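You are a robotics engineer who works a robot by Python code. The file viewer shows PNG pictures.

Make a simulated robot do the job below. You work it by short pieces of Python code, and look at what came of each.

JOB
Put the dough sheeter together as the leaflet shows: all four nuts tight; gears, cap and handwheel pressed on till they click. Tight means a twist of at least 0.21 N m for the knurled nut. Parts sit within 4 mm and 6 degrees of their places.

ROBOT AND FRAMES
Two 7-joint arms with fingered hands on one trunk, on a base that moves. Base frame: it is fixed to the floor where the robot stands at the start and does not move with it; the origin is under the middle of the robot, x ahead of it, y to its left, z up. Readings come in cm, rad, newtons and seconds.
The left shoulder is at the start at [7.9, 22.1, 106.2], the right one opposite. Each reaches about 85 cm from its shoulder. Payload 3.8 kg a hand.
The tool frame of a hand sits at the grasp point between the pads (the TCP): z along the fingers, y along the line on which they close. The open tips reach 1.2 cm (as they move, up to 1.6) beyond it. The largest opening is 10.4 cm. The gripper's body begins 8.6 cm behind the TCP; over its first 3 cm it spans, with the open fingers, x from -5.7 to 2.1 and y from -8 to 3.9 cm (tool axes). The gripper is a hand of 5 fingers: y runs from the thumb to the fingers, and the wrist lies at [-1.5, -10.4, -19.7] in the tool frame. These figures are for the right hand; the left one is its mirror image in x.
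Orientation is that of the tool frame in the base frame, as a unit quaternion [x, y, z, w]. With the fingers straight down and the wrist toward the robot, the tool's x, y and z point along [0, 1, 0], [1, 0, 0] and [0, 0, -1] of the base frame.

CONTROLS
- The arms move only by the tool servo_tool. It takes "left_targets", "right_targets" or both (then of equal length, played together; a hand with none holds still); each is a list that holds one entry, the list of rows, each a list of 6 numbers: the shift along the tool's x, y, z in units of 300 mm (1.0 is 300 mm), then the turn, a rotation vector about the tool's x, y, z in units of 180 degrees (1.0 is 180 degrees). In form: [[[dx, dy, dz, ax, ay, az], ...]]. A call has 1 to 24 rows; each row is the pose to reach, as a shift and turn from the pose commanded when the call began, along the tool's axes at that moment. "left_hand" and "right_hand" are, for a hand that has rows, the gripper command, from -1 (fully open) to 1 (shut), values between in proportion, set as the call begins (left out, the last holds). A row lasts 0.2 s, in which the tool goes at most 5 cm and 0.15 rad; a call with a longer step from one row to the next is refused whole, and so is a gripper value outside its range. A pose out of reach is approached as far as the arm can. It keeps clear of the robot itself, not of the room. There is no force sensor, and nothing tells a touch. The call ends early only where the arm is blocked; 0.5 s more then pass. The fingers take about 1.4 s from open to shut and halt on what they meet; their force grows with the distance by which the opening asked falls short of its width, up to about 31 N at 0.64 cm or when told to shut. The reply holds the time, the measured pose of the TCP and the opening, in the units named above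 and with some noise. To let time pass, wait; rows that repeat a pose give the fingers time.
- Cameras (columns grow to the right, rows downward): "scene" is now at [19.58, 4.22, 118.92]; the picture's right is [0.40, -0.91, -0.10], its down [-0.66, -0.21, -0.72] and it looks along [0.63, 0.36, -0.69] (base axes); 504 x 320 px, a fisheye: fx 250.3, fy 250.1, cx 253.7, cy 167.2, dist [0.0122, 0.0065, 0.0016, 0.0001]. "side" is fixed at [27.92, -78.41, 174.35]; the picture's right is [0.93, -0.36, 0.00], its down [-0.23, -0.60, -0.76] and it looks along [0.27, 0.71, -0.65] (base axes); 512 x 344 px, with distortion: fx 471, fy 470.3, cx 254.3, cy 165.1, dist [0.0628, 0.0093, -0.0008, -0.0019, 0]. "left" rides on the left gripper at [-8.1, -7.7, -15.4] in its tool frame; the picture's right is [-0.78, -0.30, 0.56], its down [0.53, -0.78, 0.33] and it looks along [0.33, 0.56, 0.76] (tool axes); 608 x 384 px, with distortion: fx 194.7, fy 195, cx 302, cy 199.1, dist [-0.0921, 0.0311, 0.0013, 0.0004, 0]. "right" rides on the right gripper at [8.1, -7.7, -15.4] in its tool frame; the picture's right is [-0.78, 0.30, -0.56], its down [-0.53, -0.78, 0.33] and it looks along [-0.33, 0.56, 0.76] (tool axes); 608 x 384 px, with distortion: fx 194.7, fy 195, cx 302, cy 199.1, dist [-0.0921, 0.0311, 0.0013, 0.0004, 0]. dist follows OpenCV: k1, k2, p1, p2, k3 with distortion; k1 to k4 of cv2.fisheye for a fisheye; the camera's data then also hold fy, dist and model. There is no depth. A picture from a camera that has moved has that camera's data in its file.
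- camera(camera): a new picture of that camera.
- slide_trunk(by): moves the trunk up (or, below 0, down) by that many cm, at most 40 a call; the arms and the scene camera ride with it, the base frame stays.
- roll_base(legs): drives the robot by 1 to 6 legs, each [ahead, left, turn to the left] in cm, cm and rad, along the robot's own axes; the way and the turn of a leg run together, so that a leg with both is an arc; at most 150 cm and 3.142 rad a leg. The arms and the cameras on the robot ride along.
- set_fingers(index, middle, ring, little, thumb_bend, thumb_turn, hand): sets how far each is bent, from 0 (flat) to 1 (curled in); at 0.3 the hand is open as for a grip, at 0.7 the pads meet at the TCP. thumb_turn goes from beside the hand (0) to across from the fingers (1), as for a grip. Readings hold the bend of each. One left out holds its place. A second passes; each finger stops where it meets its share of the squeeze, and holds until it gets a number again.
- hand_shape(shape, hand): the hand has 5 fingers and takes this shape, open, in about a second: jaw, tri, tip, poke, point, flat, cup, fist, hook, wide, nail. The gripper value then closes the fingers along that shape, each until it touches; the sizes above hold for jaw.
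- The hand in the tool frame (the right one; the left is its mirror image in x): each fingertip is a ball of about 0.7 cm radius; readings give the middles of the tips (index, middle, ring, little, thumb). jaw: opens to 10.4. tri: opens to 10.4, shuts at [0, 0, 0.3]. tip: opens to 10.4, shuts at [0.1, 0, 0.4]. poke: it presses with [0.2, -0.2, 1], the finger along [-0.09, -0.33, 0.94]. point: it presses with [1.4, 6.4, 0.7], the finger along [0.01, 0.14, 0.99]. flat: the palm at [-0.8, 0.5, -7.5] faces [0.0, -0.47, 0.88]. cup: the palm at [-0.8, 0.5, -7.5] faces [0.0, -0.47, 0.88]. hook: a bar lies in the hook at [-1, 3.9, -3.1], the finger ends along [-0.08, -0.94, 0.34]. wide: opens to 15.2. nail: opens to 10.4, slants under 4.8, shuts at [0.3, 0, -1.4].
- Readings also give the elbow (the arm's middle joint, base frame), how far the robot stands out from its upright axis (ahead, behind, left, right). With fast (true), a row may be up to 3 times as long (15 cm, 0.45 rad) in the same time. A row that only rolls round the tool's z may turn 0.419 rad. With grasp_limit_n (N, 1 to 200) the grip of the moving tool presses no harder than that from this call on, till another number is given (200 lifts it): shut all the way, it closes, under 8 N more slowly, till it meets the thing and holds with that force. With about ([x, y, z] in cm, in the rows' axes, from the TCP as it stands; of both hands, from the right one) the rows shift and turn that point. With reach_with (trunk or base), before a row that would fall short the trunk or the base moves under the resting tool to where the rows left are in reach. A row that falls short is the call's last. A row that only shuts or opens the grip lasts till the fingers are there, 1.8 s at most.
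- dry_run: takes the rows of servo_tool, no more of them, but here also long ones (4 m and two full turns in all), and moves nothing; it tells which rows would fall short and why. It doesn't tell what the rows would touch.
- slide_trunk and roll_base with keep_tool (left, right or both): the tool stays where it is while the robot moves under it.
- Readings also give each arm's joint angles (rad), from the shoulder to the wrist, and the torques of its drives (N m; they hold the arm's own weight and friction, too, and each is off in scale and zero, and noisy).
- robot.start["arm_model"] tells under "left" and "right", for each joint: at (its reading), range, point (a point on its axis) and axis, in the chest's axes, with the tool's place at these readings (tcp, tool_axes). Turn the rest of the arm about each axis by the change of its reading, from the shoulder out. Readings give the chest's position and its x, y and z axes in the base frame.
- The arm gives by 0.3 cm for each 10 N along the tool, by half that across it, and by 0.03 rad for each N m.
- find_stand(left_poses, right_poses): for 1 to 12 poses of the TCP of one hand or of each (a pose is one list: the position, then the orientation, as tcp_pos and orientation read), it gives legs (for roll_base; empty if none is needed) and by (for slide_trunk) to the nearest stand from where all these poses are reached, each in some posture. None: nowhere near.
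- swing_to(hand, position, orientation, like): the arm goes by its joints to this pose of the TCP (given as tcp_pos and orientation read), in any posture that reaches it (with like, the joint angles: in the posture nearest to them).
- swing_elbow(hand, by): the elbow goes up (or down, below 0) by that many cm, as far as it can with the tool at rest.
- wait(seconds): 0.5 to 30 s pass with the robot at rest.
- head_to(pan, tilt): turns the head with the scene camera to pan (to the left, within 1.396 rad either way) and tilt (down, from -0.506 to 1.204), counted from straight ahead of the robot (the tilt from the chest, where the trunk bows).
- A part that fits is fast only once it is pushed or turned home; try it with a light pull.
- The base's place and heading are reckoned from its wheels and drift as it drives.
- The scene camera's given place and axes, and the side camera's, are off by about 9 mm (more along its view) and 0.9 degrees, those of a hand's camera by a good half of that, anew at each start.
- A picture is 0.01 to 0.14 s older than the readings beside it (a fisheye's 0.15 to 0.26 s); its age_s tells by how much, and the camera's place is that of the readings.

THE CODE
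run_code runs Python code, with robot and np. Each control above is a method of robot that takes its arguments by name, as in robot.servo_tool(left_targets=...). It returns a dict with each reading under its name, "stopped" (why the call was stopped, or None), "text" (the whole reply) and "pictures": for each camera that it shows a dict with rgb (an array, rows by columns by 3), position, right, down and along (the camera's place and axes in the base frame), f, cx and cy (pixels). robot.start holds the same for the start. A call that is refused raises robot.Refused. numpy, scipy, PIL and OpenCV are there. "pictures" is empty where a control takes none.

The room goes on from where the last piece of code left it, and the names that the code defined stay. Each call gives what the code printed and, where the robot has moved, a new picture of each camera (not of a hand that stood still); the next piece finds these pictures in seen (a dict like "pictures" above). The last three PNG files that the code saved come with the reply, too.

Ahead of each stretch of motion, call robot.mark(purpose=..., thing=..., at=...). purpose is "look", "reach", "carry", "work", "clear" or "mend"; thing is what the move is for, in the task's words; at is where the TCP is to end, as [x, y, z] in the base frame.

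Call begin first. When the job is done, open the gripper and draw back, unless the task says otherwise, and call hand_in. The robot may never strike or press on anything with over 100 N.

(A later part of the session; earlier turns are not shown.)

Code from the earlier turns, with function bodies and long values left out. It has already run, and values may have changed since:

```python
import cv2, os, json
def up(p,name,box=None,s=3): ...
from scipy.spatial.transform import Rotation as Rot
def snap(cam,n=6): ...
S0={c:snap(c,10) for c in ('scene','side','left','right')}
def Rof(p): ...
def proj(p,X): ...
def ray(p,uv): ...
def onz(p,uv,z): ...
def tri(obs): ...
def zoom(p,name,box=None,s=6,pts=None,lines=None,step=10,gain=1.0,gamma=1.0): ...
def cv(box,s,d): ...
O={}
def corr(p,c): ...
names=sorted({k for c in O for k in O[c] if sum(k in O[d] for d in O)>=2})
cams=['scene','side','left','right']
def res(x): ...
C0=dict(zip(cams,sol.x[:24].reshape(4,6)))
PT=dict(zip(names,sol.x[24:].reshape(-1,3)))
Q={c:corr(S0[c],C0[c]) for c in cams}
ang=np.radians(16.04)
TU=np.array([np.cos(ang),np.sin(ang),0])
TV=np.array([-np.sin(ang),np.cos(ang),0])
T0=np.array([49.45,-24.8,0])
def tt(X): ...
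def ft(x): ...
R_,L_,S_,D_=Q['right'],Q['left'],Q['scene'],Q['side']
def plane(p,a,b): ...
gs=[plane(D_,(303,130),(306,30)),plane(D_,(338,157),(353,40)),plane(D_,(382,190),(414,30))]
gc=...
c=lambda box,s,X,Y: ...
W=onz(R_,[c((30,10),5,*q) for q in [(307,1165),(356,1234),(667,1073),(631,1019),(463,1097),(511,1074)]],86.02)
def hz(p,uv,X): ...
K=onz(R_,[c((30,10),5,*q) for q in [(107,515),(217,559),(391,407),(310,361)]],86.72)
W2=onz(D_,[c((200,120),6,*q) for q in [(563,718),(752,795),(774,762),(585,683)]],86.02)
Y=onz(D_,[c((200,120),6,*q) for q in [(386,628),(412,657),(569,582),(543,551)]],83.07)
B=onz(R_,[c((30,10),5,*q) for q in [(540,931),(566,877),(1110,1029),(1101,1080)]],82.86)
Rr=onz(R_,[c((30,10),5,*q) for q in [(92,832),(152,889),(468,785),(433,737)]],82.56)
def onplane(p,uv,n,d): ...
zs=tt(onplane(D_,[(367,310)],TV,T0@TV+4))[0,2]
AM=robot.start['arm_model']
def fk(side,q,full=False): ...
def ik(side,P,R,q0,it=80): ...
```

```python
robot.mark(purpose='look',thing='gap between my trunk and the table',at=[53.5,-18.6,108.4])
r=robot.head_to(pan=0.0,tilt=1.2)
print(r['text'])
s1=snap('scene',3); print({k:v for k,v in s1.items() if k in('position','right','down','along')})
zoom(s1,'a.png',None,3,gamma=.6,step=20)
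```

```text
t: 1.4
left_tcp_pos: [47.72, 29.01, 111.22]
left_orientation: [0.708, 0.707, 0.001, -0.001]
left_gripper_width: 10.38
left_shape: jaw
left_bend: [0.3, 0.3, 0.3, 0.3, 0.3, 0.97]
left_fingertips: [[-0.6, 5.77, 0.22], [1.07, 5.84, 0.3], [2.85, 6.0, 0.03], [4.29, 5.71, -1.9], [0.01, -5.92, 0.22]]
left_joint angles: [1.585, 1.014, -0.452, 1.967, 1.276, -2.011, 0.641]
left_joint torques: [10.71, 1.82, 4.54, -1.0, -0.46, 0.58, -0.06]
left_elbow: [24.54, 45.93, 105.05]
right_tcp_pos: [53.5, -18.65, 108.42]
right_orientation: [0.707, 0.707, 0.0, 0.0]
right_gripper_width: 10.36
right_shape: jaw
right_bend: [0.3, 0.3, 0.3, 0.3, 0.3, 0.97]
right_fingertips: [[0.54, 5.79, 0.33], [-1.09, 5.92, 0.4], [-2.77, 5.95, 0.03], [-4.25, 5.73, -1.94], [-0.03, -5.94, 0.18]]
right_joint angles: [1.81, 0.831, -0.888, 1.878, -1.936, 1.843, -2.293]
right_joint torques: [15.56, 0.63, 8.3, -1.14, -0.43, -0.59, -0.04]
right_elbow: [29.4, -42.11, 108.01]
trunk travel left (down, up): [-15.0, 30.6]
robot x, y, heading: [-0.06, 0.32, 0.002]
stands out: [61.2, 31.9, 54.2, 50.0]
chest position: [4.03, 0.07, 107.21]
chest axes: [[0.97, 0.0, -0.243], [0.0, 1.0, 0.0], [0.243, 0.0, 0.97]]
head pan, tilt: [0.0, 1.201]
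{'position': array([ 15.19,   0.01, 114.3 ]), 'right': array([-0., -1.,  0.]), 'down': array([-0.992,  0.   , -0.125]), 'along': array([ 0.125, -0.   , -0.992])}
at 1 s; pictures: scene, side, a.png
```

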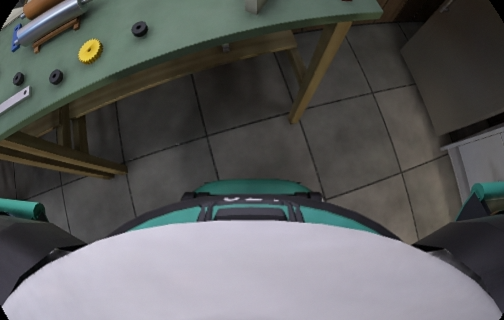

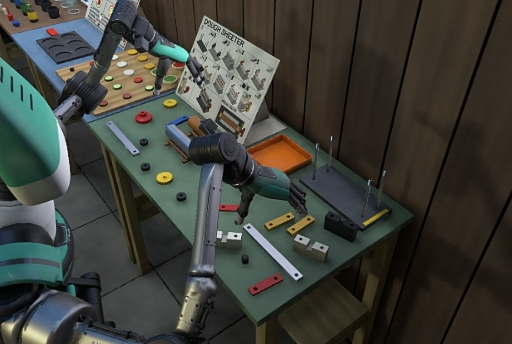

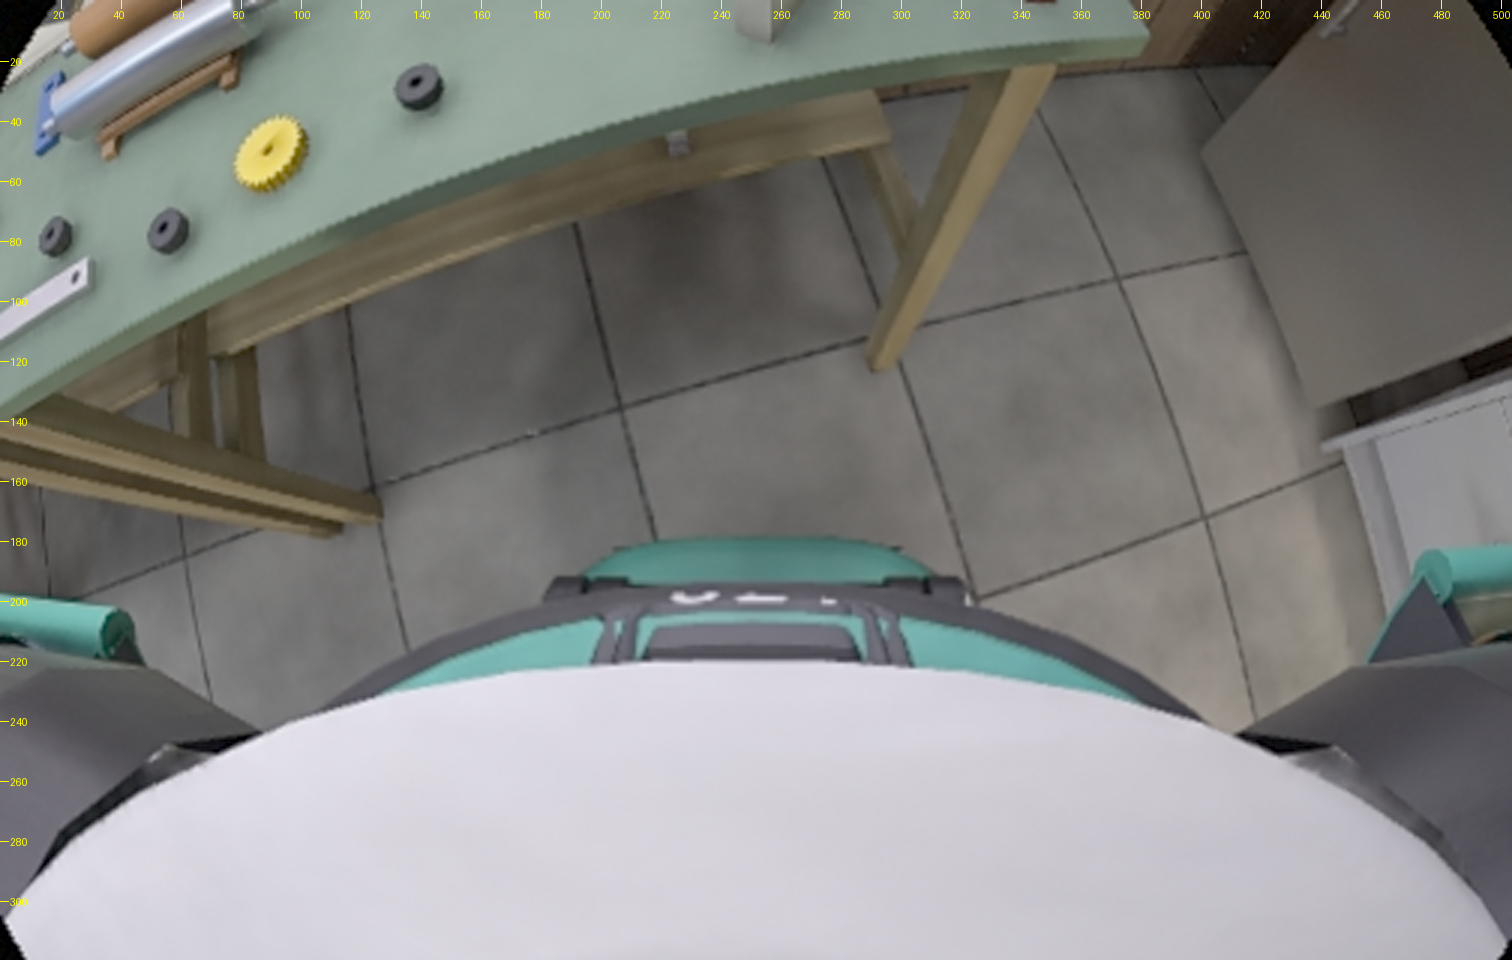

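```python
s1c=corr(s1,C0['scene'])
print('chk',[proj(s1c,PT[k]).round(1) for k in ('N3','G1','N2','N1')])
print('leg',tt(onz(s1c,[(290,123),(297,122),(288,117),(127,172),(126,164)],0)).round(1))
print('hub',tri([(s1c,(323,199.5)),(R_,(162,370))]))
for z in (10,20,30): print(z,onz(s1c,[(253,178.3),(285,179.5),(300,182),(311,190),(318,192),(322,197)],z)[:,:2].round(0).tolist())
CH0=np.array([4.03,0.07,107.21]); CA=Rot.from_euler('y',0.245).as_matrix()
def Rtool(yaw=0,lean=0,pitch=0):
    # table frame; yaw: direction of tool y from +u (deg, to left); lean about tool y; pitch about tool x
    R0=np.array([[0,1,0],[1,0,0],[0,0,-1.]]).T
    return Rot.from_euler('z',yaw,degrees=True).as_matrix()@R0@Rot.from_euler('y',lean,degrees=True).as_matrix()@Rot.from_euler('x',pitch,degrees=True).as_matrix()
def test(side,P,R,stand,dz=0,q0=None):
    Rb=Rot.from_euler('z',stand[2],degrees=True).as_matrix(); Rc=Rb@CA; pc=np.array([stand[0],stand[1],dz])+Rb@CH0
    q,ep,er,pt=ik(side,Rc.T@(np.array(P)-pc),Rc.T@R,AM[side]['at'] if q0 is None else q0)
    return q,ep,er,pc+Rc@pt[3],np.linalg.norm(pt[5]-pt[1])
for e in (0.035,0.3,0.6,0.9): 
    q=np.array(AM['right']['at']); q[3]=e; pt=fk('right',q,True)[3]; print(e,np.linalg.norm(pt[5]-pt[1]))
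cases=[('right',(32.8,7.6,86),Rtool(17)),('right',(43.3,7.2,88),Rtool(90)),('right',(43.3,7.2,103),Rtool(90)),('right',(43.3,26.2,88),Rtool(90)),('right',(43.3,26.2,103),Rtool(90)),
('right',(25.5,35.6,86),Rtool(86)),('right',(7.2,6.4,82.5),Rtool(84)),('right',(6.3,22,85),Rtool(46)),('right',(14.4,13.3,82.5),Rtool(0)),('right',(46,7.2,95),Rtool(0)),('right',(46,7.2,95),Rtool(-40)),('right',(43.3,2,87),Rtool(0,90)),('right',(43.3,-4,91),Rtool(0,90)),
('left',(43.3,16.7,88),Rtool(0)),('left',(43.3,16.7,101),Rtool(0)),('left',(18.8,62,85),Rtool(0)),('left',(5,80,82.5),Rtool(0)),('left',(27.8,88.6,82.5),Rtool(0)),('left',(43.3,26.2,101),Rtool(-90)),('left',(46,26.2,95),Rtool(0)),('left',(46,26.2,95),Rtool(-60))]
for st in [(-18,32,0)]:
    for s,P,R in cases:
        q,ep,er,el,d=test(s,P,R,st); print(s,P,R[:,1].round(1),R[:,2].round(1),'err',round(ep,1),round(er,2),'d',round(d),q.round(2),el.round(0))
```

```text
chk [array([[135.9,  25.2]]), array([[86.2, 47.8]]), array([[51.7, 74.1]]), array([[14.2, 76.5]])]
leg [[ 4.2  5.4  0. ]
 [ 3.7  1.9  0. ]
 [ 7.3  5.3  0. ]
 [ 4.  89.5 -0. ]
 [ 8.2 89.2 -0. ]]
hub (array([ 15.553, -28.234,  15.116]), [[-1.4, -0.6], [1.0, 1.3]])
10 [[25.0, -1.0], [24.0, -14.0], [23.0, -20.0], [19.0, -25.0], [19.0, -28.0], [16.0, -30.0]]
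20 [[24.0, -1.0], [23.0, -13.0], [22.0, -18.0], [19.0, -23.0], [18.0, -25.0], [16.0, -27.0]]
30 [[23.0, -1.0], [22.0, -11.0], [21.0, -17.0], [19.0, -20.0], [18.0, -23.0], [16.0, -24.0]]
0.035 62.103085125869235
0.3 62.19840267235696
0.6 60.995515472655384
0.9 58.42775856848931
right (32.8, 7.6, 86) [1.  0.3 0. ] [ 0.  0. -1.] err 0.0 0.0 d 34 [ 1.44  1.37 -1.19  2.18 -1.96  1.06 -2.57] [ -2. -18. 104.]
right (43.3, 7.2, 88) [0. 1. 0.] [ 0.  0. -1.] err 5.9 1.54 d 60 [ 1.6   0.49 -0.83  0.69 -1.54  1.72 -3.  ] [ 16.  -2. 102.]
right (43.3, 7.2, 103) [0. 1. 0.] [ 0.  0. -1.] err 5.9 1.59 d 62 [ 2.01  0.31 -0.93  0.25 -1.53  1.9  -3.  ] [ 17.   3. 114.]
right (43.3, 26.2, 88) [0. 1. 0.] [ 0.  0. -1.] err 4.4 1.13 d 57 [ 1.55  0.31 -0.93  0.98 -1.55  1.52 -3.  ] [ 18.   3. 100.]
right (43.3, 26.2, 103) [0. 1. 0.] [ 0.  0. -1.] err 4.1 1.07 d 60 [ 1.84  0.2  -0.85  0.78 -1.54  1.73 -3.  ] [ 19.   6. 109.]
right (25.5, 35.6, 86) [0.1 1.  0. ] [ 0.  0. -1.] err 1.4 0.38 d 40 [ 1.58  0.64 -1.33  1.96 -1.57  1.1  -3.  ] [ 15.  -5. 101.]
right (7.2, 6.4, 82.5) [0.1 1.  0. ] [ 0.  0. -1.] err 3.5 1.08 d 25 [ 2.82  2.37 -2.46  2.51 -1.45  1.71 -3.  ] [-19. -12.  88.]
right (6.3, 22, 85) [0.7 0.7 0. ] [ 0.  0. -1.] err 32.5 1.01 d 25 [ 1.56  2.57 -1.66  2.51 -1.54  0.62 -3.  ] [-32.  -8. 112.]
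right (14.4, 13.3, 82.5) [1. 0. 0.] [ 0.  0. -1.] err 36.2 0.71 d 25 [ 1.5   2.57 -1.49  2.51 -2.22  0.85 -2.19] [-32.  -8. 114.]
right (46, 7.2, 95) [1. 0. 0.] [ 0.  0. -1.] err 0.0 0.0 d 47 [ 1.96  0.97 -1.52  1.64 -1.89  1.23 -2.42] [  9. -12. 109.]
right (46, 7.2, 95) [ 0.8 -0.6  0. ] [ 0.  0. -1.] err 0.0 0.0 d 48 [ 2.13  0.77 -1.76  1.58 -1.99  1.55 -1.66] [ 12.  -8. 113.]
right (43.3, 2, 87) [1. 0. 0.] [ 0.  1. -0.] err 0.0 0.0 d 55 [ 0.68  0.44  0.3   1.16 -1.35  1.36 -3.  ] [ 3. -3. 84.]
right (43.3, -4, 91) [1. 0. 0.] [ 0.  1. -0.] err 0.0 0.0 d 57 [ 0.79  0.58  0.29  1.01 -1.28  1.45 -2.98] [ 5. -7. 87.]
left (43.3, 16.7, 88) [1. 0. 0.] [ 0.  0. -1.] err 0.0 0.0 d 56 [ 1.78 -0.12 -1.48  1.09  0.89 -1.42  1.23] [ 19.  48. 106.]
left (43.3, 16.7, 101) [1. 0. 0.] [ 0.  0. -1.] err 0.0 0.0 d 58 [ 2.08 -0.17 -1.47  0.95  1.16 -1.48  1.12] [ 17.  46. 114.]
left (18.8, 62, 85) [1. 0. 0.] [ 0.  0. -1.] err 7.8 0.16 d 25 [ 1.15  2.07 -1.06  2.51  1.08 -0.81  0.97] [-18.  81. 115.]
left (5, 80, 82.5) [1. 0. 0.] [ 0.  0. -1.] err 4.3 0.12 d 28 [ 1.39  2.57 -1.64  2.41  2.02 -0.53 -0.57] [-31.  73. 116.]
left (27.8, 88.6, 82.5) [1. 0. 0.] [ 0.  0. -1.] err 0.0 0.0 d 45 [ 1.22  1.84 -1.23  1.7   1.82 -0.68 -0.2 ] [-14.  83. 110.]
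left (43.3, 26.2, 101) [ 0. -1.  0.] [ 0.  0. -1.] err 0.0 0.0 d 59 [ 1.87  0.07 -1.09  0.8   1.75 -1.52 -0.81] [ 19.  54. 109.]
left (46, 26.2, 95) [1. 0. 0.] [ 0.  0. -1.] err 0.0 0.0 d 53 [ 1.9   0.15 -1.43  1.27  1.02 -1.45  1.11] [ 19.  56. 109.]
left (46, 26.2, 95) [ 0.5 -0.9  0. ] [ 0.  0. -1.] err 0.0 0.0 d 56 [ 1.72  0.2  -1.12  1.1   1.41 -1.27 -0.21] [ 19.  57. 105.]
at 1 s; pictures: none, as the robot has not moved
```

```python
qR=[1.5,0.9,-0.9,1.9,1.2,-1.6,0.8]
for st in [(-18,32,0)]:
    for s,P,R in cases:
        if s!='right': continue
        q,ep,er,el,d=test(s,P,R,st,q0=qR); print(s,P,R[:,1].round(1),R[:,2].round(1),'err',round(ep,1),round(er,2),'d',round(d),q.round(2),el.round(0))
def quat(R): return Rot.from_matrix(R).as_quat()
for P in [(50,-24,106),(50,-24,100),(55,-24,100)]:
    q,ep,er,el,d=test('right',P,Rtool(17),(0,0,0),q0=qR); print(P,q,ep,er)
    qa=np.array(AM['right']['at'])
    print(np.array([CH0+CA@fk('right',qa+(q-qa)*s)[0] for s in np.linspace(0,1,7)]).round(0).tolist())
Rt=Rot.from_euler('z',ang).as_matrix()
def pose(P,R): return list(ft(P))+list(quat(Rt@R))
print(robot.find_stand(right_poses=[pose((43.3,7.2,88),Rtool(90)),pose((43.3,7.2,103),Rtool(90)),pose((43.3,26.2,88),Rtool(90)),pose((32.8,7.6,86),Rtool(17)),pose((7.2,6.4,82.5),Rtool(84))])['text'])
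```

```text
right (32.8, 7.6, 86) [1.  0.3 0. ] [ 0.  0. -1.] err 0.0 0.0 d 34 [ 1.19  1.34 -0.92  2.18  1.16 -1.11  0.55] [ -2. -18. 102.]
right (43.3, 7.2, 88) [0. 1. 0.] [ 0.  0. -1.] err 0.0 0.0 d 57 [ 1.57  0.75 -1.07  1.06  1.87 -1.59 -1.26] [ 13.  -8. 102.]
right (43.3, 7.2, 103) [0. 1. 0.] [ 0.  0. -1.] err 0.0 0.0 d 59 [ 1.94  0.66 -1.19  0.86  1.99 -1.79 -1.19] [ 14.  -6. 110.]
right (43.3, 26.2, 88) [0. 1. 0.] [ 0.  0. -1.] err 0.0 0.0 d 55 [ 1.57  0.45 -1.08  1.15  1.73 -1.43 -0.94] [ 17.  -0. 101.]
right (43.3, 26.2, 103) [0. 1. 0.] [ 0.  0. -1.] err 0.0 0.0 d 58 [ 1.89  0.37 -1.11  0.97  1.87 -1.61 -0.87] [ 18.   2. 110.]
right (25.5, 35.6, 86) [0.1 1.  0. ] [ 0.  0. -1.] err 0.0 0.0 d 39 [ 1.44  0.61 -1.18  1.97  1.49 -1.21 -0.24] [14. -4. 98.]
right (7.2, 6.4, 82.5) [0.1 1.  0. ] [ 0.  0. -1.] err 3.0 0.07 d 25 [ 1.49  2.11 -1.49  2.51  2.11 -1.02 -1.23] [-22. -17. 110.]
right (6.3, 22, 85) [0.7 0.7 0. ] [ 0.  0. -1.] err 33.4 0.62 d 25 [ 1.67  2.57 -1.57  2.51  1.68 -0.82 -0.32] [-33.  -8. 110.]
right (14.4, 13.3, 82.5) [1. 0. 0.] [ 0.  0. -1.] err 36.3 0.72 d 25 [ 1.52  2.57 -1.54  2.51  0.9  -0.88  0.94] [-32.  -8. 113.]
right (46, 7.2, 95) [1. 0. 0.] [ 0.  0. -1.] err 0.0 0.0 d 47 [ 1.7   0.93 -1.17  1.64  1.12 -1.36  0.67] [  9. -12. 105.]
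right (46, 7.2, 95) [ 0.8 -0.6  0. ] [ 0.  0. -1.] err 0.0 0.0 d 48 [ 1.97  0.78 -1.54  1.58  1.04 -1.64  1.43] [ 12.  -9. 110.]
right (43.3, 2, 87) [1. 0. 0.] [ 0.  1. -0.] err 0.0 0.0 d 55 [ 0.66  0.49  0.23  1.16  1.87 -1.31  0.13] [ 3. -4. 84.]
right (43.3, -4, 91) [1. 0. 0.] [ 0.  1. -0.] err 0.0 0.0 d 57 [ 0.78  0.6   0.25  1.01  1.9  -1.42  0.15] [ 4. -7. 87.]
(50, -24, 106) [ 1.919  1.213 -1.08   2.004  1.54  -1.522  0.504] 1.1374233532693354e-14 1.1496299503736565e-15
[[54.0, -19.0, 108.0], [48.0, -4.0, 115.0], [45.0, -1.0, 130.0], [51.0, -8.0, 140.0], [61.0, -19.0, 136.0], [62.0, -24.0, 119.0], [50.0, -24.0, 106.0]]
(50, -24, 100) [ 1.665  1.279 -0.979  2.111  1.442 -1.416  0.521] 3.222019477394343e-14 6.400642023557563e-16
[[54.0, -19.0, 108.0], [48.0, -5.0, 113.0], [45.0, -1.0, 126.0], [51.0, -8.0, 136.0], [61.0, -18.0, 131.0], [62.0, -23.0, 114.0], [50.0, -24.0, 100.0]]
(55, -24, 100) [ 1.725  1.151 -1.066  1.923  1.395 -1.399  0.454] 2.7974095480984613e-14 5.934214484677463e-16
[[54.0, -19.0, 108.0], [49.0, -5.0, 113.0], [47.0, -0.0, 126.0], [54.0, -8.0, 136.0], [65.0, -18.0, 131.0], [66.0, -24.0, 114.0], [55.0, -24.0, 100.0]]
legs: [[22.5, 0.0, 0.0], [0.0, 0.0, 1.047]]
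by: 0.0
at 1 s; pictures: scene, side
```

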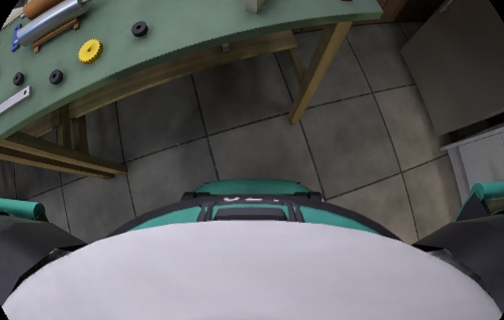

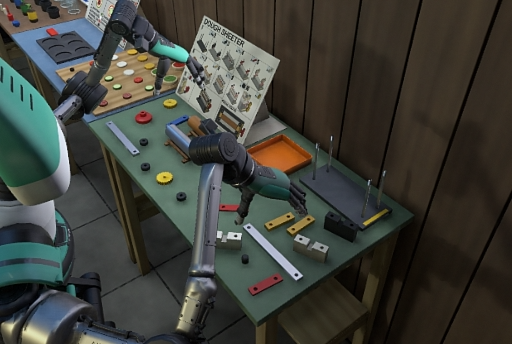

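```python
Pw=(49,-24,104); Rw=Rtool(17)
q,ep,er,el,d=test('right',Pw,Rw,(0,0,0),q0=qR); print(q)
robot.mark(purpose='reach',thing='black bearing block',at=list(Pw))
try:
    r=robot.swing_to(hand='right',position=list(Pw),orientation=list(quat(Rw)),like=list(q)); print(r['text'])
except robot.Refused as e: print('refused',e)
```

```text
[ 1.826  1.261 -1.027  2.079  1.522 -1.494  0.523]
t: 6.6
left_tcp_pos: [47.68, 29.02, 111.24]
left_orientation: [0.708, 0.707, 0.001, -0.001]
left_gripper_width: 10.38
left_shape: jaw
left_bend: [0.3, 0.3, 0.3, 0.3, 0.3, 0.97]
left_fingertips: [[-0.6, 5.77, 0.22], [1.07, 5.84, 0.3], [2.85, 6.0, 0.03], [4.29, 5.71, -1.9], [0.01, -5.92, 0.22]]
left_joint angles: [1.574, 1.018, -0.45, 1.97, 1.276, -2.004, 0.641]
left_joint torques: [10.59, 1.78, 4.57, -0.75, -0.47, 0.54, -0.1]
left_elbow: [24.3, 46.36, 105.01]
right_tcp_pos: [49.02, -24.11, 103.99]
right_orientation: [0.596, 0.803, 0.002, 0.001]
right_gripper_width: 10.37
right_shape: jaw
right_bend: [0.3, 0.3, 0.3, 0.3, 0.3, 0.97]
right_fingertips: [[0.54, 5.79, 0.33], [-1.09, 5.92, 0.4], [-2.82, 5.93, 0.01], [-4.25, 5.73, -1.94], [-0.03, -5.94, 0.18]]
right_joint angles: [1.772, 1.255, -0.974, 2.087, 1.503, -1.504, 0.529]
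right_joint torques: [11.93, 0.11, 8.74, -2.09, -0.24, 0.65, -0.1]
right_elbow: [19.17, -48.71, 107.72]
trunk travel left (down, up): [-15.0, 30.6]
robot x, y, heading: [-0.06, 0.32, 0.002]
stands out: [56.8, 31.9, 54.2, 56.5]
chest position: [4.05, -0.04, 107.43]
chest axes: [[0.9707, 0.0, -0.2402], [0.0, 1.0, 0.0], [0.2402, 0.0, 0.9707]]
head pan, tilt: [0.0, 1.201]
at 7 s; pictures: scene, right, side
```

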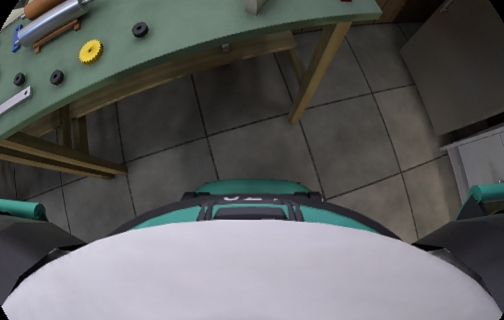

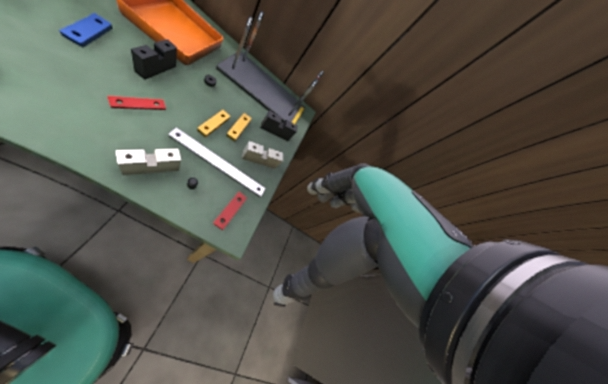

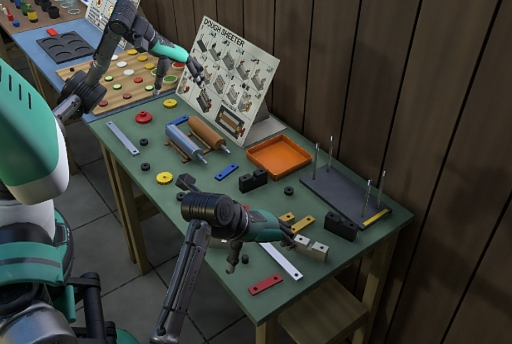

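```python
ST=dict(r); 
def tool(st,side): return np.array(st[side+'_tcp_pos'],float),Rot.from_quat(st[side+'_orientation']).as_matrix()
S1={c:snap(c,8) for c in ('scene','side','right')}
for st,p,s in ((robot.start,S0['right'],'right'),(ST,S1['right'],'right'),(robot.start,S0['left'],'left')):
    P,R=tool(st,s); print((p['position']-P)@R,(R.T@Rof(p)).T.round(4).tolist())
print(ST['right_orientation'],ST['right_tcp_pos'],r['pictures']['right']['position'],S1['right']['position'])
def rect(p,c,ex,ey,hx,hy,res=0.02):
    xs=np.arange(-hx,hx+1e-6,res); ys=np.arange(-hy,hy+1e-6,res); gx,gy=np.meshgrid(xs,ys)
    X=np.array(c)+gx[...,None]*ex+gy[...,None]*ey
    uv=proj(p,X.reshape(-1,3)).reshape(gx.shape+(2,)).astype(np.float32)
    im=p['f32'] if 'f32' in p else p['rgb'].astype(np.float32)
    return cv2.remap(im,uv[...,0],uv[...,1],cv2.INTER_CUBIC),gx,gy,uv
def findhole(p,c,rad=0.37,search=0.7,ex=np.array([1.,0,0]),ey=np.array([0,1.,0]),ring=(0.58,0.8)):
    # returns pixel of hole centre, score
    res=0.03; h=search+ring[1]+.06
    I,gx,gy,uv=rect(p,c,ex,ey,h,h,res)
    if uv[...,0].min()<0 or uv[...,1].min()<0 or uv[...,0].max()>p['rgb'].shape[1]-1 or uv[...,1].max()>p['rgb'].shape[0]-1: return None,0
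    I=np.log(np.maximum(I,0)+25).astype(np.float32)
    n=int(ring[1]/res)+1; kx,ky=np.meshgrid(np.arange(-n,n+1)*res,np.arange(-n,n+1)*res); rr=np.hypot(kx,ky)
    kd=(rr<rad*.85).astype(np.float32); kd/=kd.sum(); kr=((rr>ring[0])&(rr<ring[1])).astype(np.float32); kr/=kr.sum()
    md=cv2.filter2D(I,-1,kd); mr=cv2.filter2D(I,-1,kr); vr=np.maximum(cv2.filter2D(I*I,-1,kr)-mr**2,0).sum(2)
    sc=np.linalg.norm(md-mr,axis=2)-1.5*np.sqrt(vr); sc[np.hypot(gx,gy)>search]=-9
    j=np.unravel_index(sc.argmax(),sc.shape); x,y=gx[j],gy[j]; best=sc[j]
    bg=mr[j]; dd=np.linalg.norm(I-bg,axis=2); top=np.linalg.norm(md[j]-bg)
    for it in range(5):
        w=np.clip((dd/top-.3)/.35,0,1)*(np.hypot(gx-x,gy-y)<rad+.22)
        if w.sum()<=0: return None,0
        x=(w*gx).sum()/w.sum(); y=(w*gy).sum()/w.sum()
    return proj(p,np.array(c)+x*ex+y*ey)[0],best
HOLES=[a+b for a in ('K1','K2','W1','W2','R1','R2','Y1','Y2','U1','U2','B1','B2') for b in 'ab']+['N1','N2','N3','N4']
def autoobs(q,keys,pts,thr=0.2,search=0.7):
    o={}
    for k in keys:
        if (pts[k]-q['position'])@q['along']<5: continue
        uv,s=findhole(q,pts[k],search=search,rad=.33 if k[0]=='N' else .37)
        if uv is not None and s>thr: o[k]=tuple(uv)
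    return o
for c in cams:
    o=autoobs(Q[c],[k for k in HOLES if k in O[c]],PT); e=np.array([np.array(o[k])-O[c][k] for k in o]); print(c,len(o),e.mean(0),e.std(0))
q1=corr(S1['right'],C0['right']); o1=autoobs(q1,HOLES,PT,search=1.0)
zoom(S1['right'],'a.png',(50,0,340,260),5,pts=list(o1.values()),gamma=.8)
q2=corr(S1['side'],C0['side'])
zoom(S1['side'],'b.png',(150,100,270,200),10,gamma=.8)
zoom(S1['scene'],'c.png',(0,0,170,130),8,gamma=.8)
```

```text
[  8.29  -7.45 -15.38] [[-0.7772, 0.2961, -0.5552], [-0.5335, -0.7779, 0.332], [-0.3336, 0.5542, 0.7626]]
[  8.261  -7.686 -15.258] [[-0.7747, 0.2969, -0.5583], [-0.5349, -0.7786, 0.3282], [-0.3372, 0.5528, 0.762]]
[ -7.937  -7.609 -15.592] [[-0.7793, -0.2943, 0.5532], [0.5312, -0.7786, 0.3341], [0.3324, 0.5542, 0.7631]]
Traceback (most recent call last):
  File "code14", line 7, in <module>
    print(ST['right_orientation'],ST['right_tcp_pos'],r['pictures']['right']['position'],S1['right']['position'])
                                                      ~~~~~~~~~~~~~^^^^^^^^^
KeyError: 'right'
at 7 s; pictures: none, as the robot has not moved
```

```python
def rect(p,c,ex,ey,hx,hy,res=0.02):
    xs=np.arange(-hx,hx+1e-6,res); ys=np.arange(-hy,hy+1e-6,res); gx,gy=np.meshgrid(xs,ys)
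    X=np.array(c)+gx[...,None]*ex+gy[...,None]*ey
    uv=proj(p,X.reshape(-1,3)).reshape(gx.shape+(2,)).astype(np.float32)
    im=p['f32'] if 'f32' in p else p['rgb'].astype(np.float32)
    return cv2.remap(im,uv[...,0],uv[...,1],cv2.INTER_CUBIC),gx,gy,uv
def findhole(p,c,rad=0.37,search=0.7,ex=np.array([1.,0,0]),ey=np.array([0,1.,0]),ring=(0.58,0.8)):
    res=0.03; h=search+ring[1]+.06
    I,gx,gy,uv=rect(p,c,ex,ey,h,h,res)
    if uv[...,0].min()<0 or uv[...,1].min()<0 or uv[...,0].max()>p['rgb'].shape[1]-1 or uv[...,1].max()>p['rgb'].shape[0]-1: return None,0
    I=np.log(np.maximum(I,0)+25).astype(np.float32)
    n=int(ring[1]/res)+1; kx,ky=np.meshgrid(np.arange(-n,n+1)*res,np.arange(-n,n+1)*res); rr=np.hypot(kx,ky)
    kd=(rr<rad*.85).astype(np.float32); kd/=kd.sum(); kr=((rr>ring[0])&(rr<ring[1])).astype(np.float32); kr/=kr.sum()
    md=cv2.filter2D(I,-1,kd); mr=cv2.filter2D(I,-1,kr); vr=np.maximum(cv2.filter2D(I*I,-1,kr)-mr**2,0).sum(2)
    sc=np.linalg.norm(md-mr,axis=2)-1.5*np.sqrt(vr); sc[np.hypot(gx,gy)>search]=-9
    j=np.unravel_index(sc.argmax(),sc.shape); x,y=gx[j],gy[j]; best=sc[j]
    bg=mr[j]; dd=np.linalg.norm(I-bg,axis=2); top=np.linalg.norm(md[j]-bg)
    for it in range(5):
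        w=np.clip((dd/top-.3)/.35,0,1)*(np.hypot(gx-x,gy-y)<rad+.22)
        if w.sum()<=0: return None,0
        x=(w*gx).sum()/w.sum(); y=(w*gy).sum()/w.sum()
    return proj(p,np.array(c)+x*ex+y*ey)[0],best
HOLES=[a+b for a in ('K1','K2','W1','W2','R1','R2','Y1','Y2','U1','U2','B1','B2') for b in 'ab']+['N1','N2','N3','N4']
def autoobs(q,keys,pts,thr=0.2,search=0.7):
    o={}
    for k in keys:
        if (pts[k]-q['position'])@q['along']<5: continue
        uv,s=findhole(q,pts[k],search=search,rad=.33 if k[0]=='N' else .37)
        if uv is not None and s>thr: o[k]=tuple(uv)
    return o
for c in cams:
    o=autoobs(Q[c],[k for k in HOLES if k in O[c]],PT); e=np.array([np.array(o[k])-O[c][k] for k in o]); print(c,len(o),e.mean(0),e.std(0))
q1=corr(S1['right'],C0['right']); o1=autoobs(q1,HOLES,PT,search=1.0)
zoom(S1['right'],'a.png',(50,0,340,260),5,pts=list(o1.values()),gamma=.8)
q2=corr(S1['side'],C0['side'])
zoom(S1['side'],'b.png',(150,100,270,200),10,gamma=.8)
zoom(S1['scene'],'c.png',(0,0,170,130),8,gamma=.8)
```

```text
scene 28 [0.016 0.009] [0.088 0.094]
side 21 [-0.005 -0.027] [0.074 0.089]
left 23 [-0.016  0.073] [0.101 0.236]
right 19 [0.092 0.067] [0.107 0.126]
at 7 s; pictures: a.png, b.png, c.png
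```

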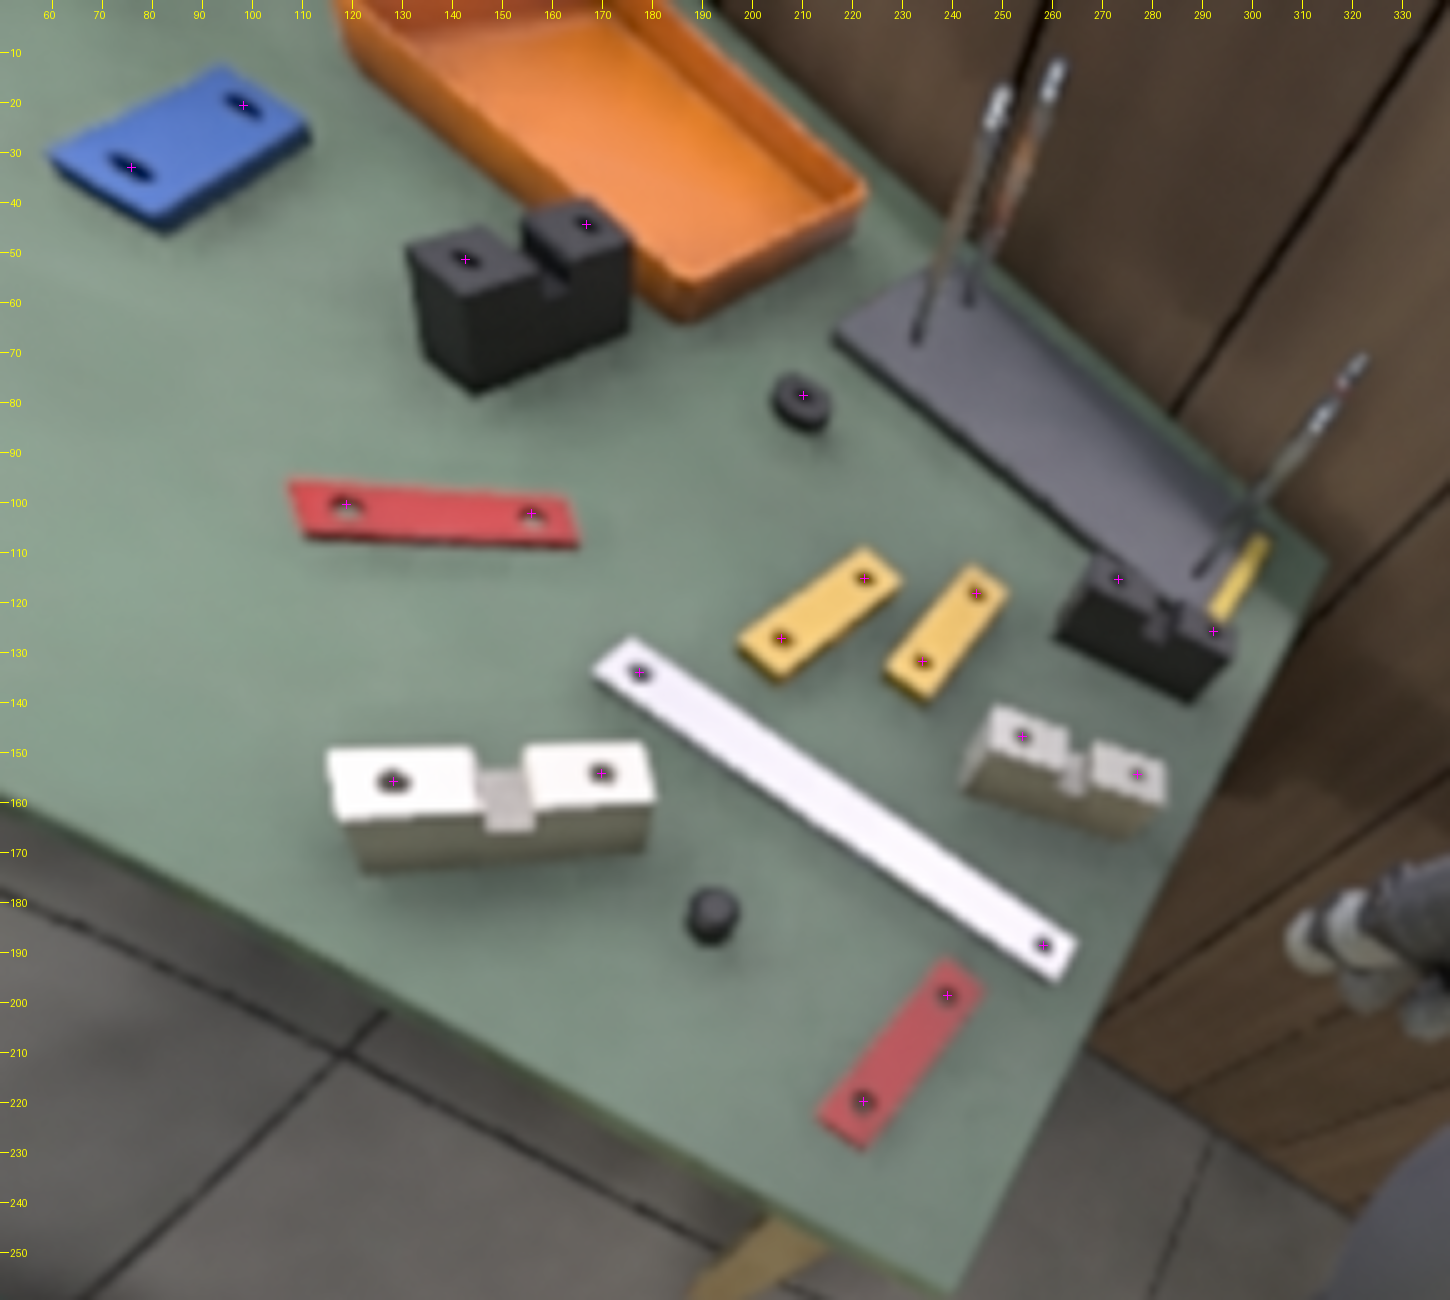

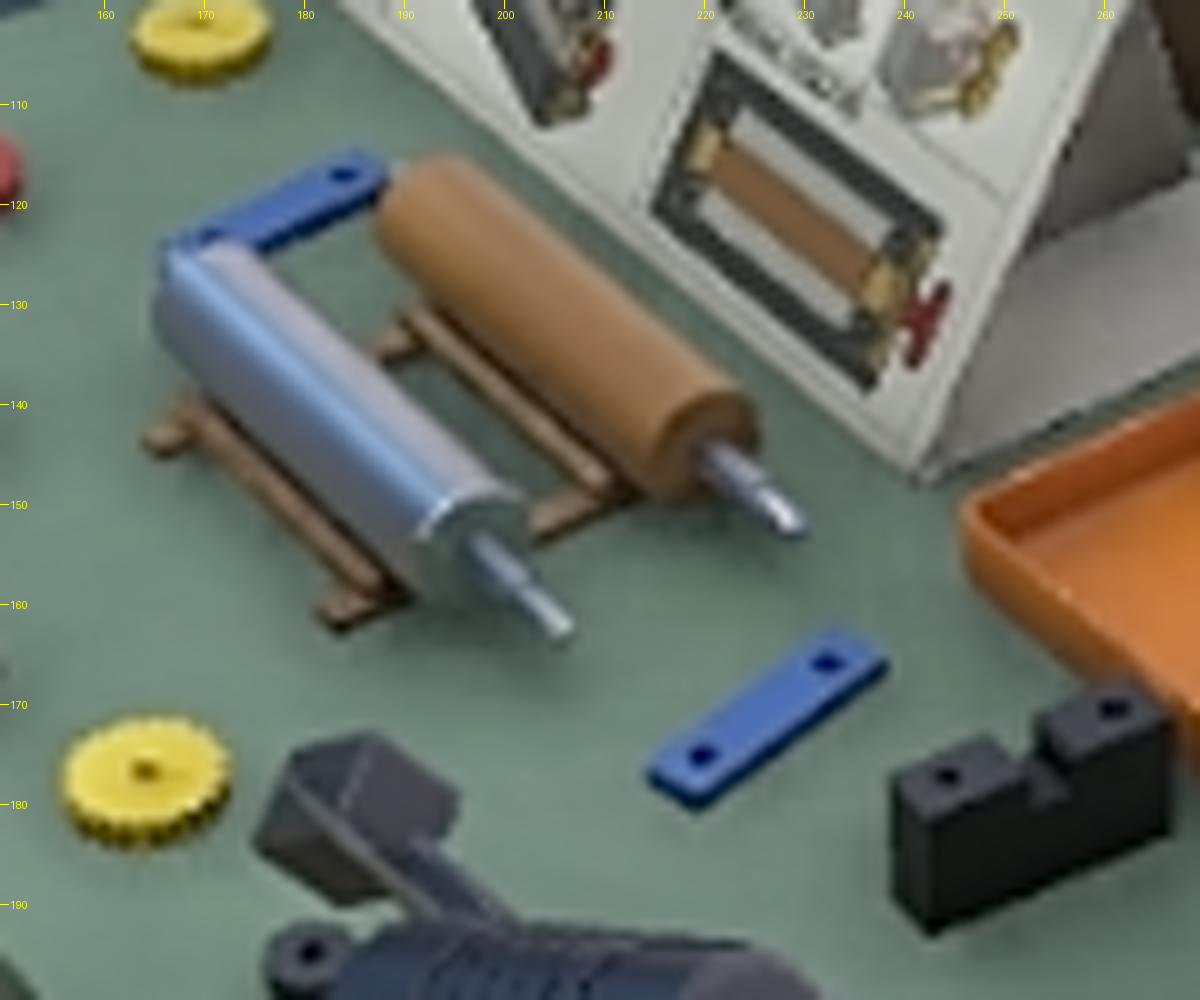

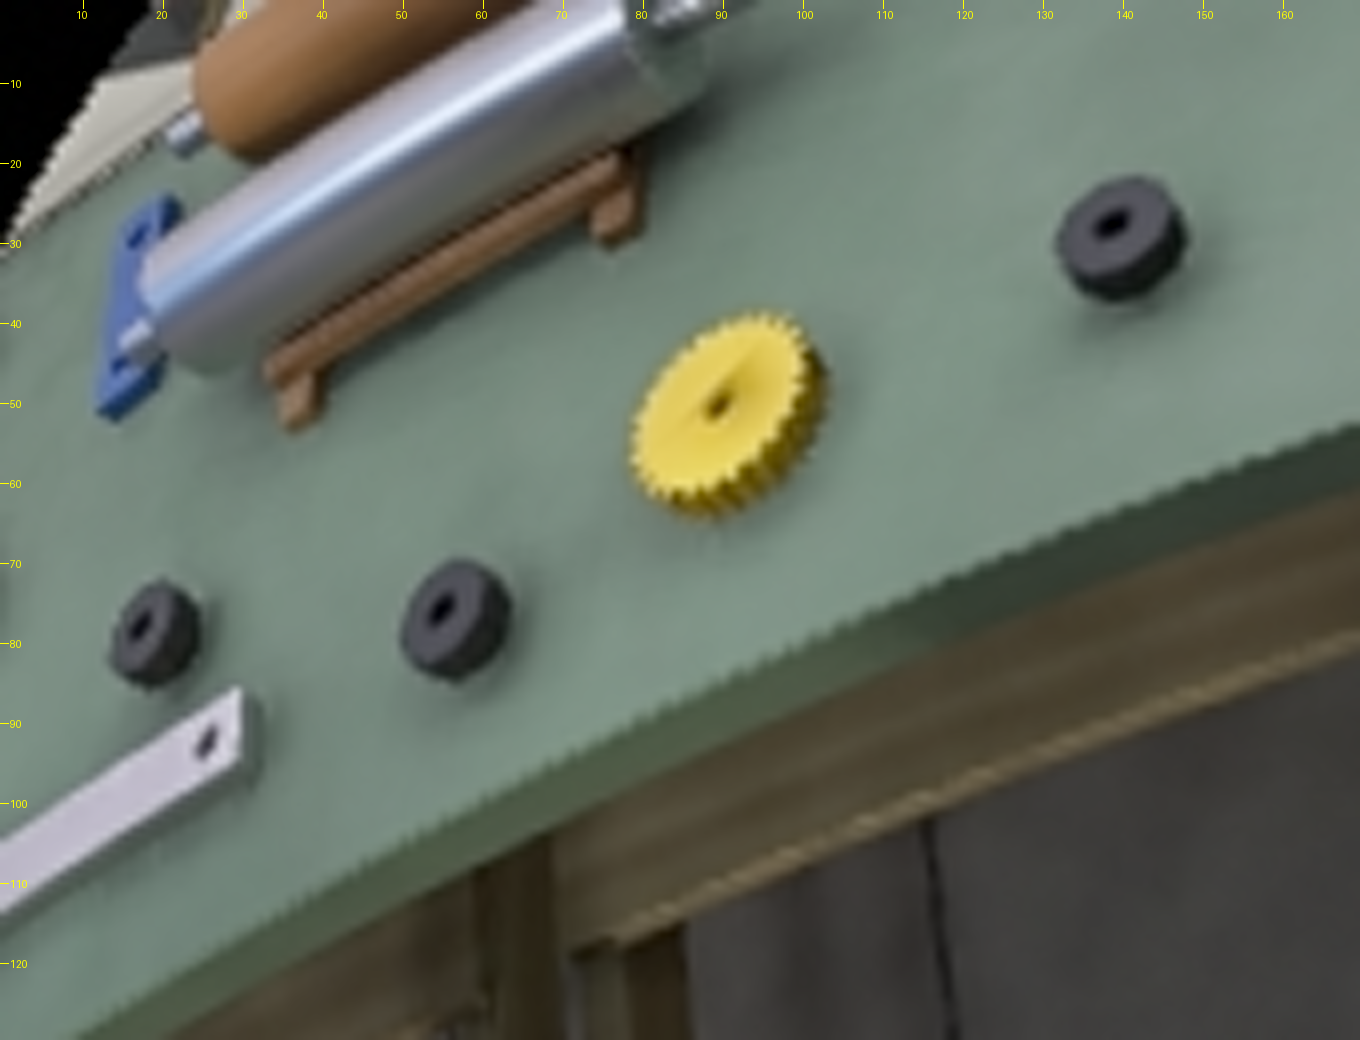

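```python
VIEWS=[]
def addview(p,obs,stand,tag=''):
    VIEWS.append(dict(p={k:v for k,v in p.items() if k not in('f32',)},obs=dict(obs),stand=stand,cam=p['cam'],tag=tag)); return len(VIEWS)-1
for c in cams:
    o=dict(O[c]); o={k:v for k,v in o.items() if k[0] not in 'T' and k!='cap'}; addview(S0[c],o,0,'start')
o=dict(o1); [o.pop(k,None) for k in ('R1a','R1b')]
o.update(cv((50,0),5,dict(R1a=(347,506),R1b=(533,516),tFL=(1003,87),tBL=(1060,60),tBR=(1364,353),fFL=(916,343),fBL=(968,304),bFL=(833,333))))
addview(S1['right'],o,0,'r1')
addview(S1['scene'],cv((0,0),8,dict(N3=(1113,222),G1=(718,403),N2=(442,610),N1=(141,626),B2b=(207,742),U2b=(137,236))),0,'down')
VIEWS[1]['obs'].update(cv((150,100),10,dict(U1a=(702,755),U1b=(827,662),K1a=(947,776),K1b=(1113,709),stip=(565,633),wtip=(797,527),LBR=(922,482))))
robot.mark(purpose='reach',thing='black bearing block',at=[76.9,-9.7,104])
r=robot.slide_trunk(by=10,keep_tool='right'); print(r['stopped'],r['chest position'],r['chest axes'],r['right_tcp_pos'],r['left_tcp_pos'])
s=snap('scene',1); zoom(s,'a.png',None,2,gamma=.7,step=20); print(s['position'],onz(s,[(253,178),(253,190),(253,200)],82))
```

```text
None [0.42, -0.0, 117.83] [[0.9936, 0.0, -0.113], [0.0, 1.0, 0.0], [0.113, 0.0, 0.9936]] [49.09, -23.93, 103.85] [47.84, 29.04, 121.28]
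[ 10.41   0.   126.37] [[20.055  0.123 82.   ]
 [17.847  0.122 82.   ]
 [16.035  0.122 82.   ]]
at 9 s; pictures: scene, left, side, a.png
```

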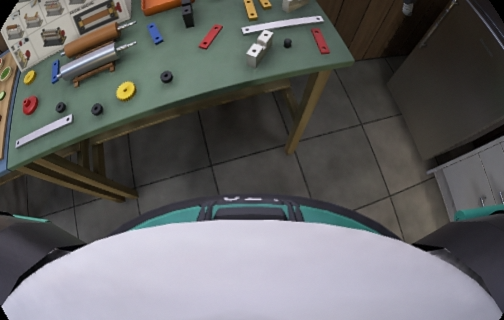

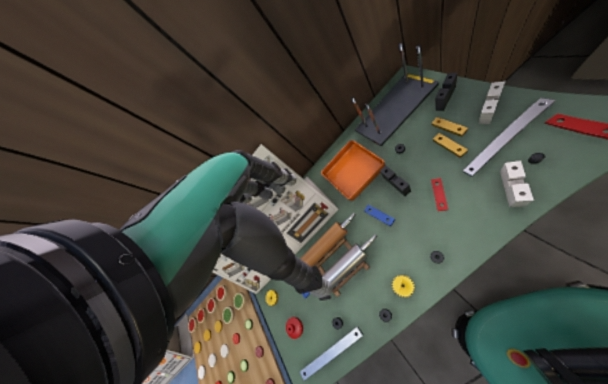

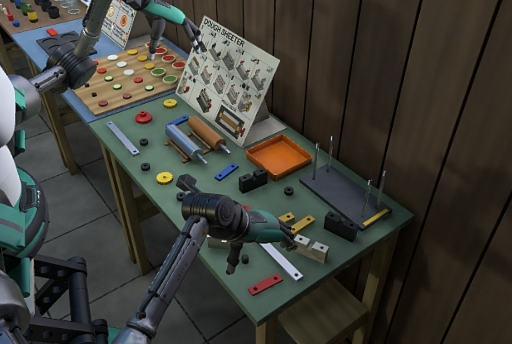

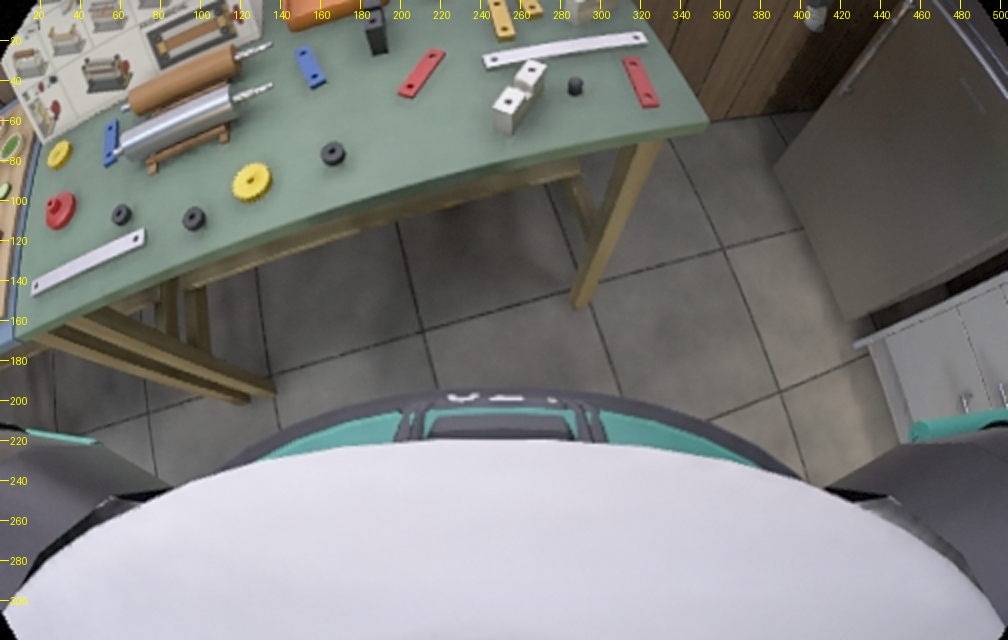

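```python
ST=dict(r)
S2={c:snap(c,8) for c in ('scene','side','left')}
for c in ('scene','left'):
    q=corr(S2[c],C0[c]); o=autoobs(q,[k for k in HOLES if k not in('U2a','U2b','R1a','R1b','R2a','R2b')],PT,search=1.0); print(c,len(o)); addview(S2[c],o,0,'up')
zoom(S2['side'],'a.png',(0,150,190,344),5,gamma=.55)
zoom(S2['left'],'b.png',(440,260,608,384),6,gamma=.55)
for y in (10,0,-10): print(y,onplane(D_,[(50,210),(87,260),(88,300),(95,335)],[0,1,0],y).round(0).tolist())
```

```text
scene 13
left 21
10 [[12.0, 10.0, 97.0], [16.0, 10.0, 77.0], [13.0, 10.0, 62.0], [12.0, 10.0, 45.0]]
0 [[14.0, 0.0, 106.0], [17.0, 0.0, 88.0], [15.0, 0.0, 74.0], [13.0, 0.0, 59.0]]
-10 [[16.0, -10.0, 115.0], [19.0, -10.0, 99.0], [16.0, -10.0, 87.0], [15.0, -10.0, 74.0]]
at 9 s; pictures: a.png, b.png
```

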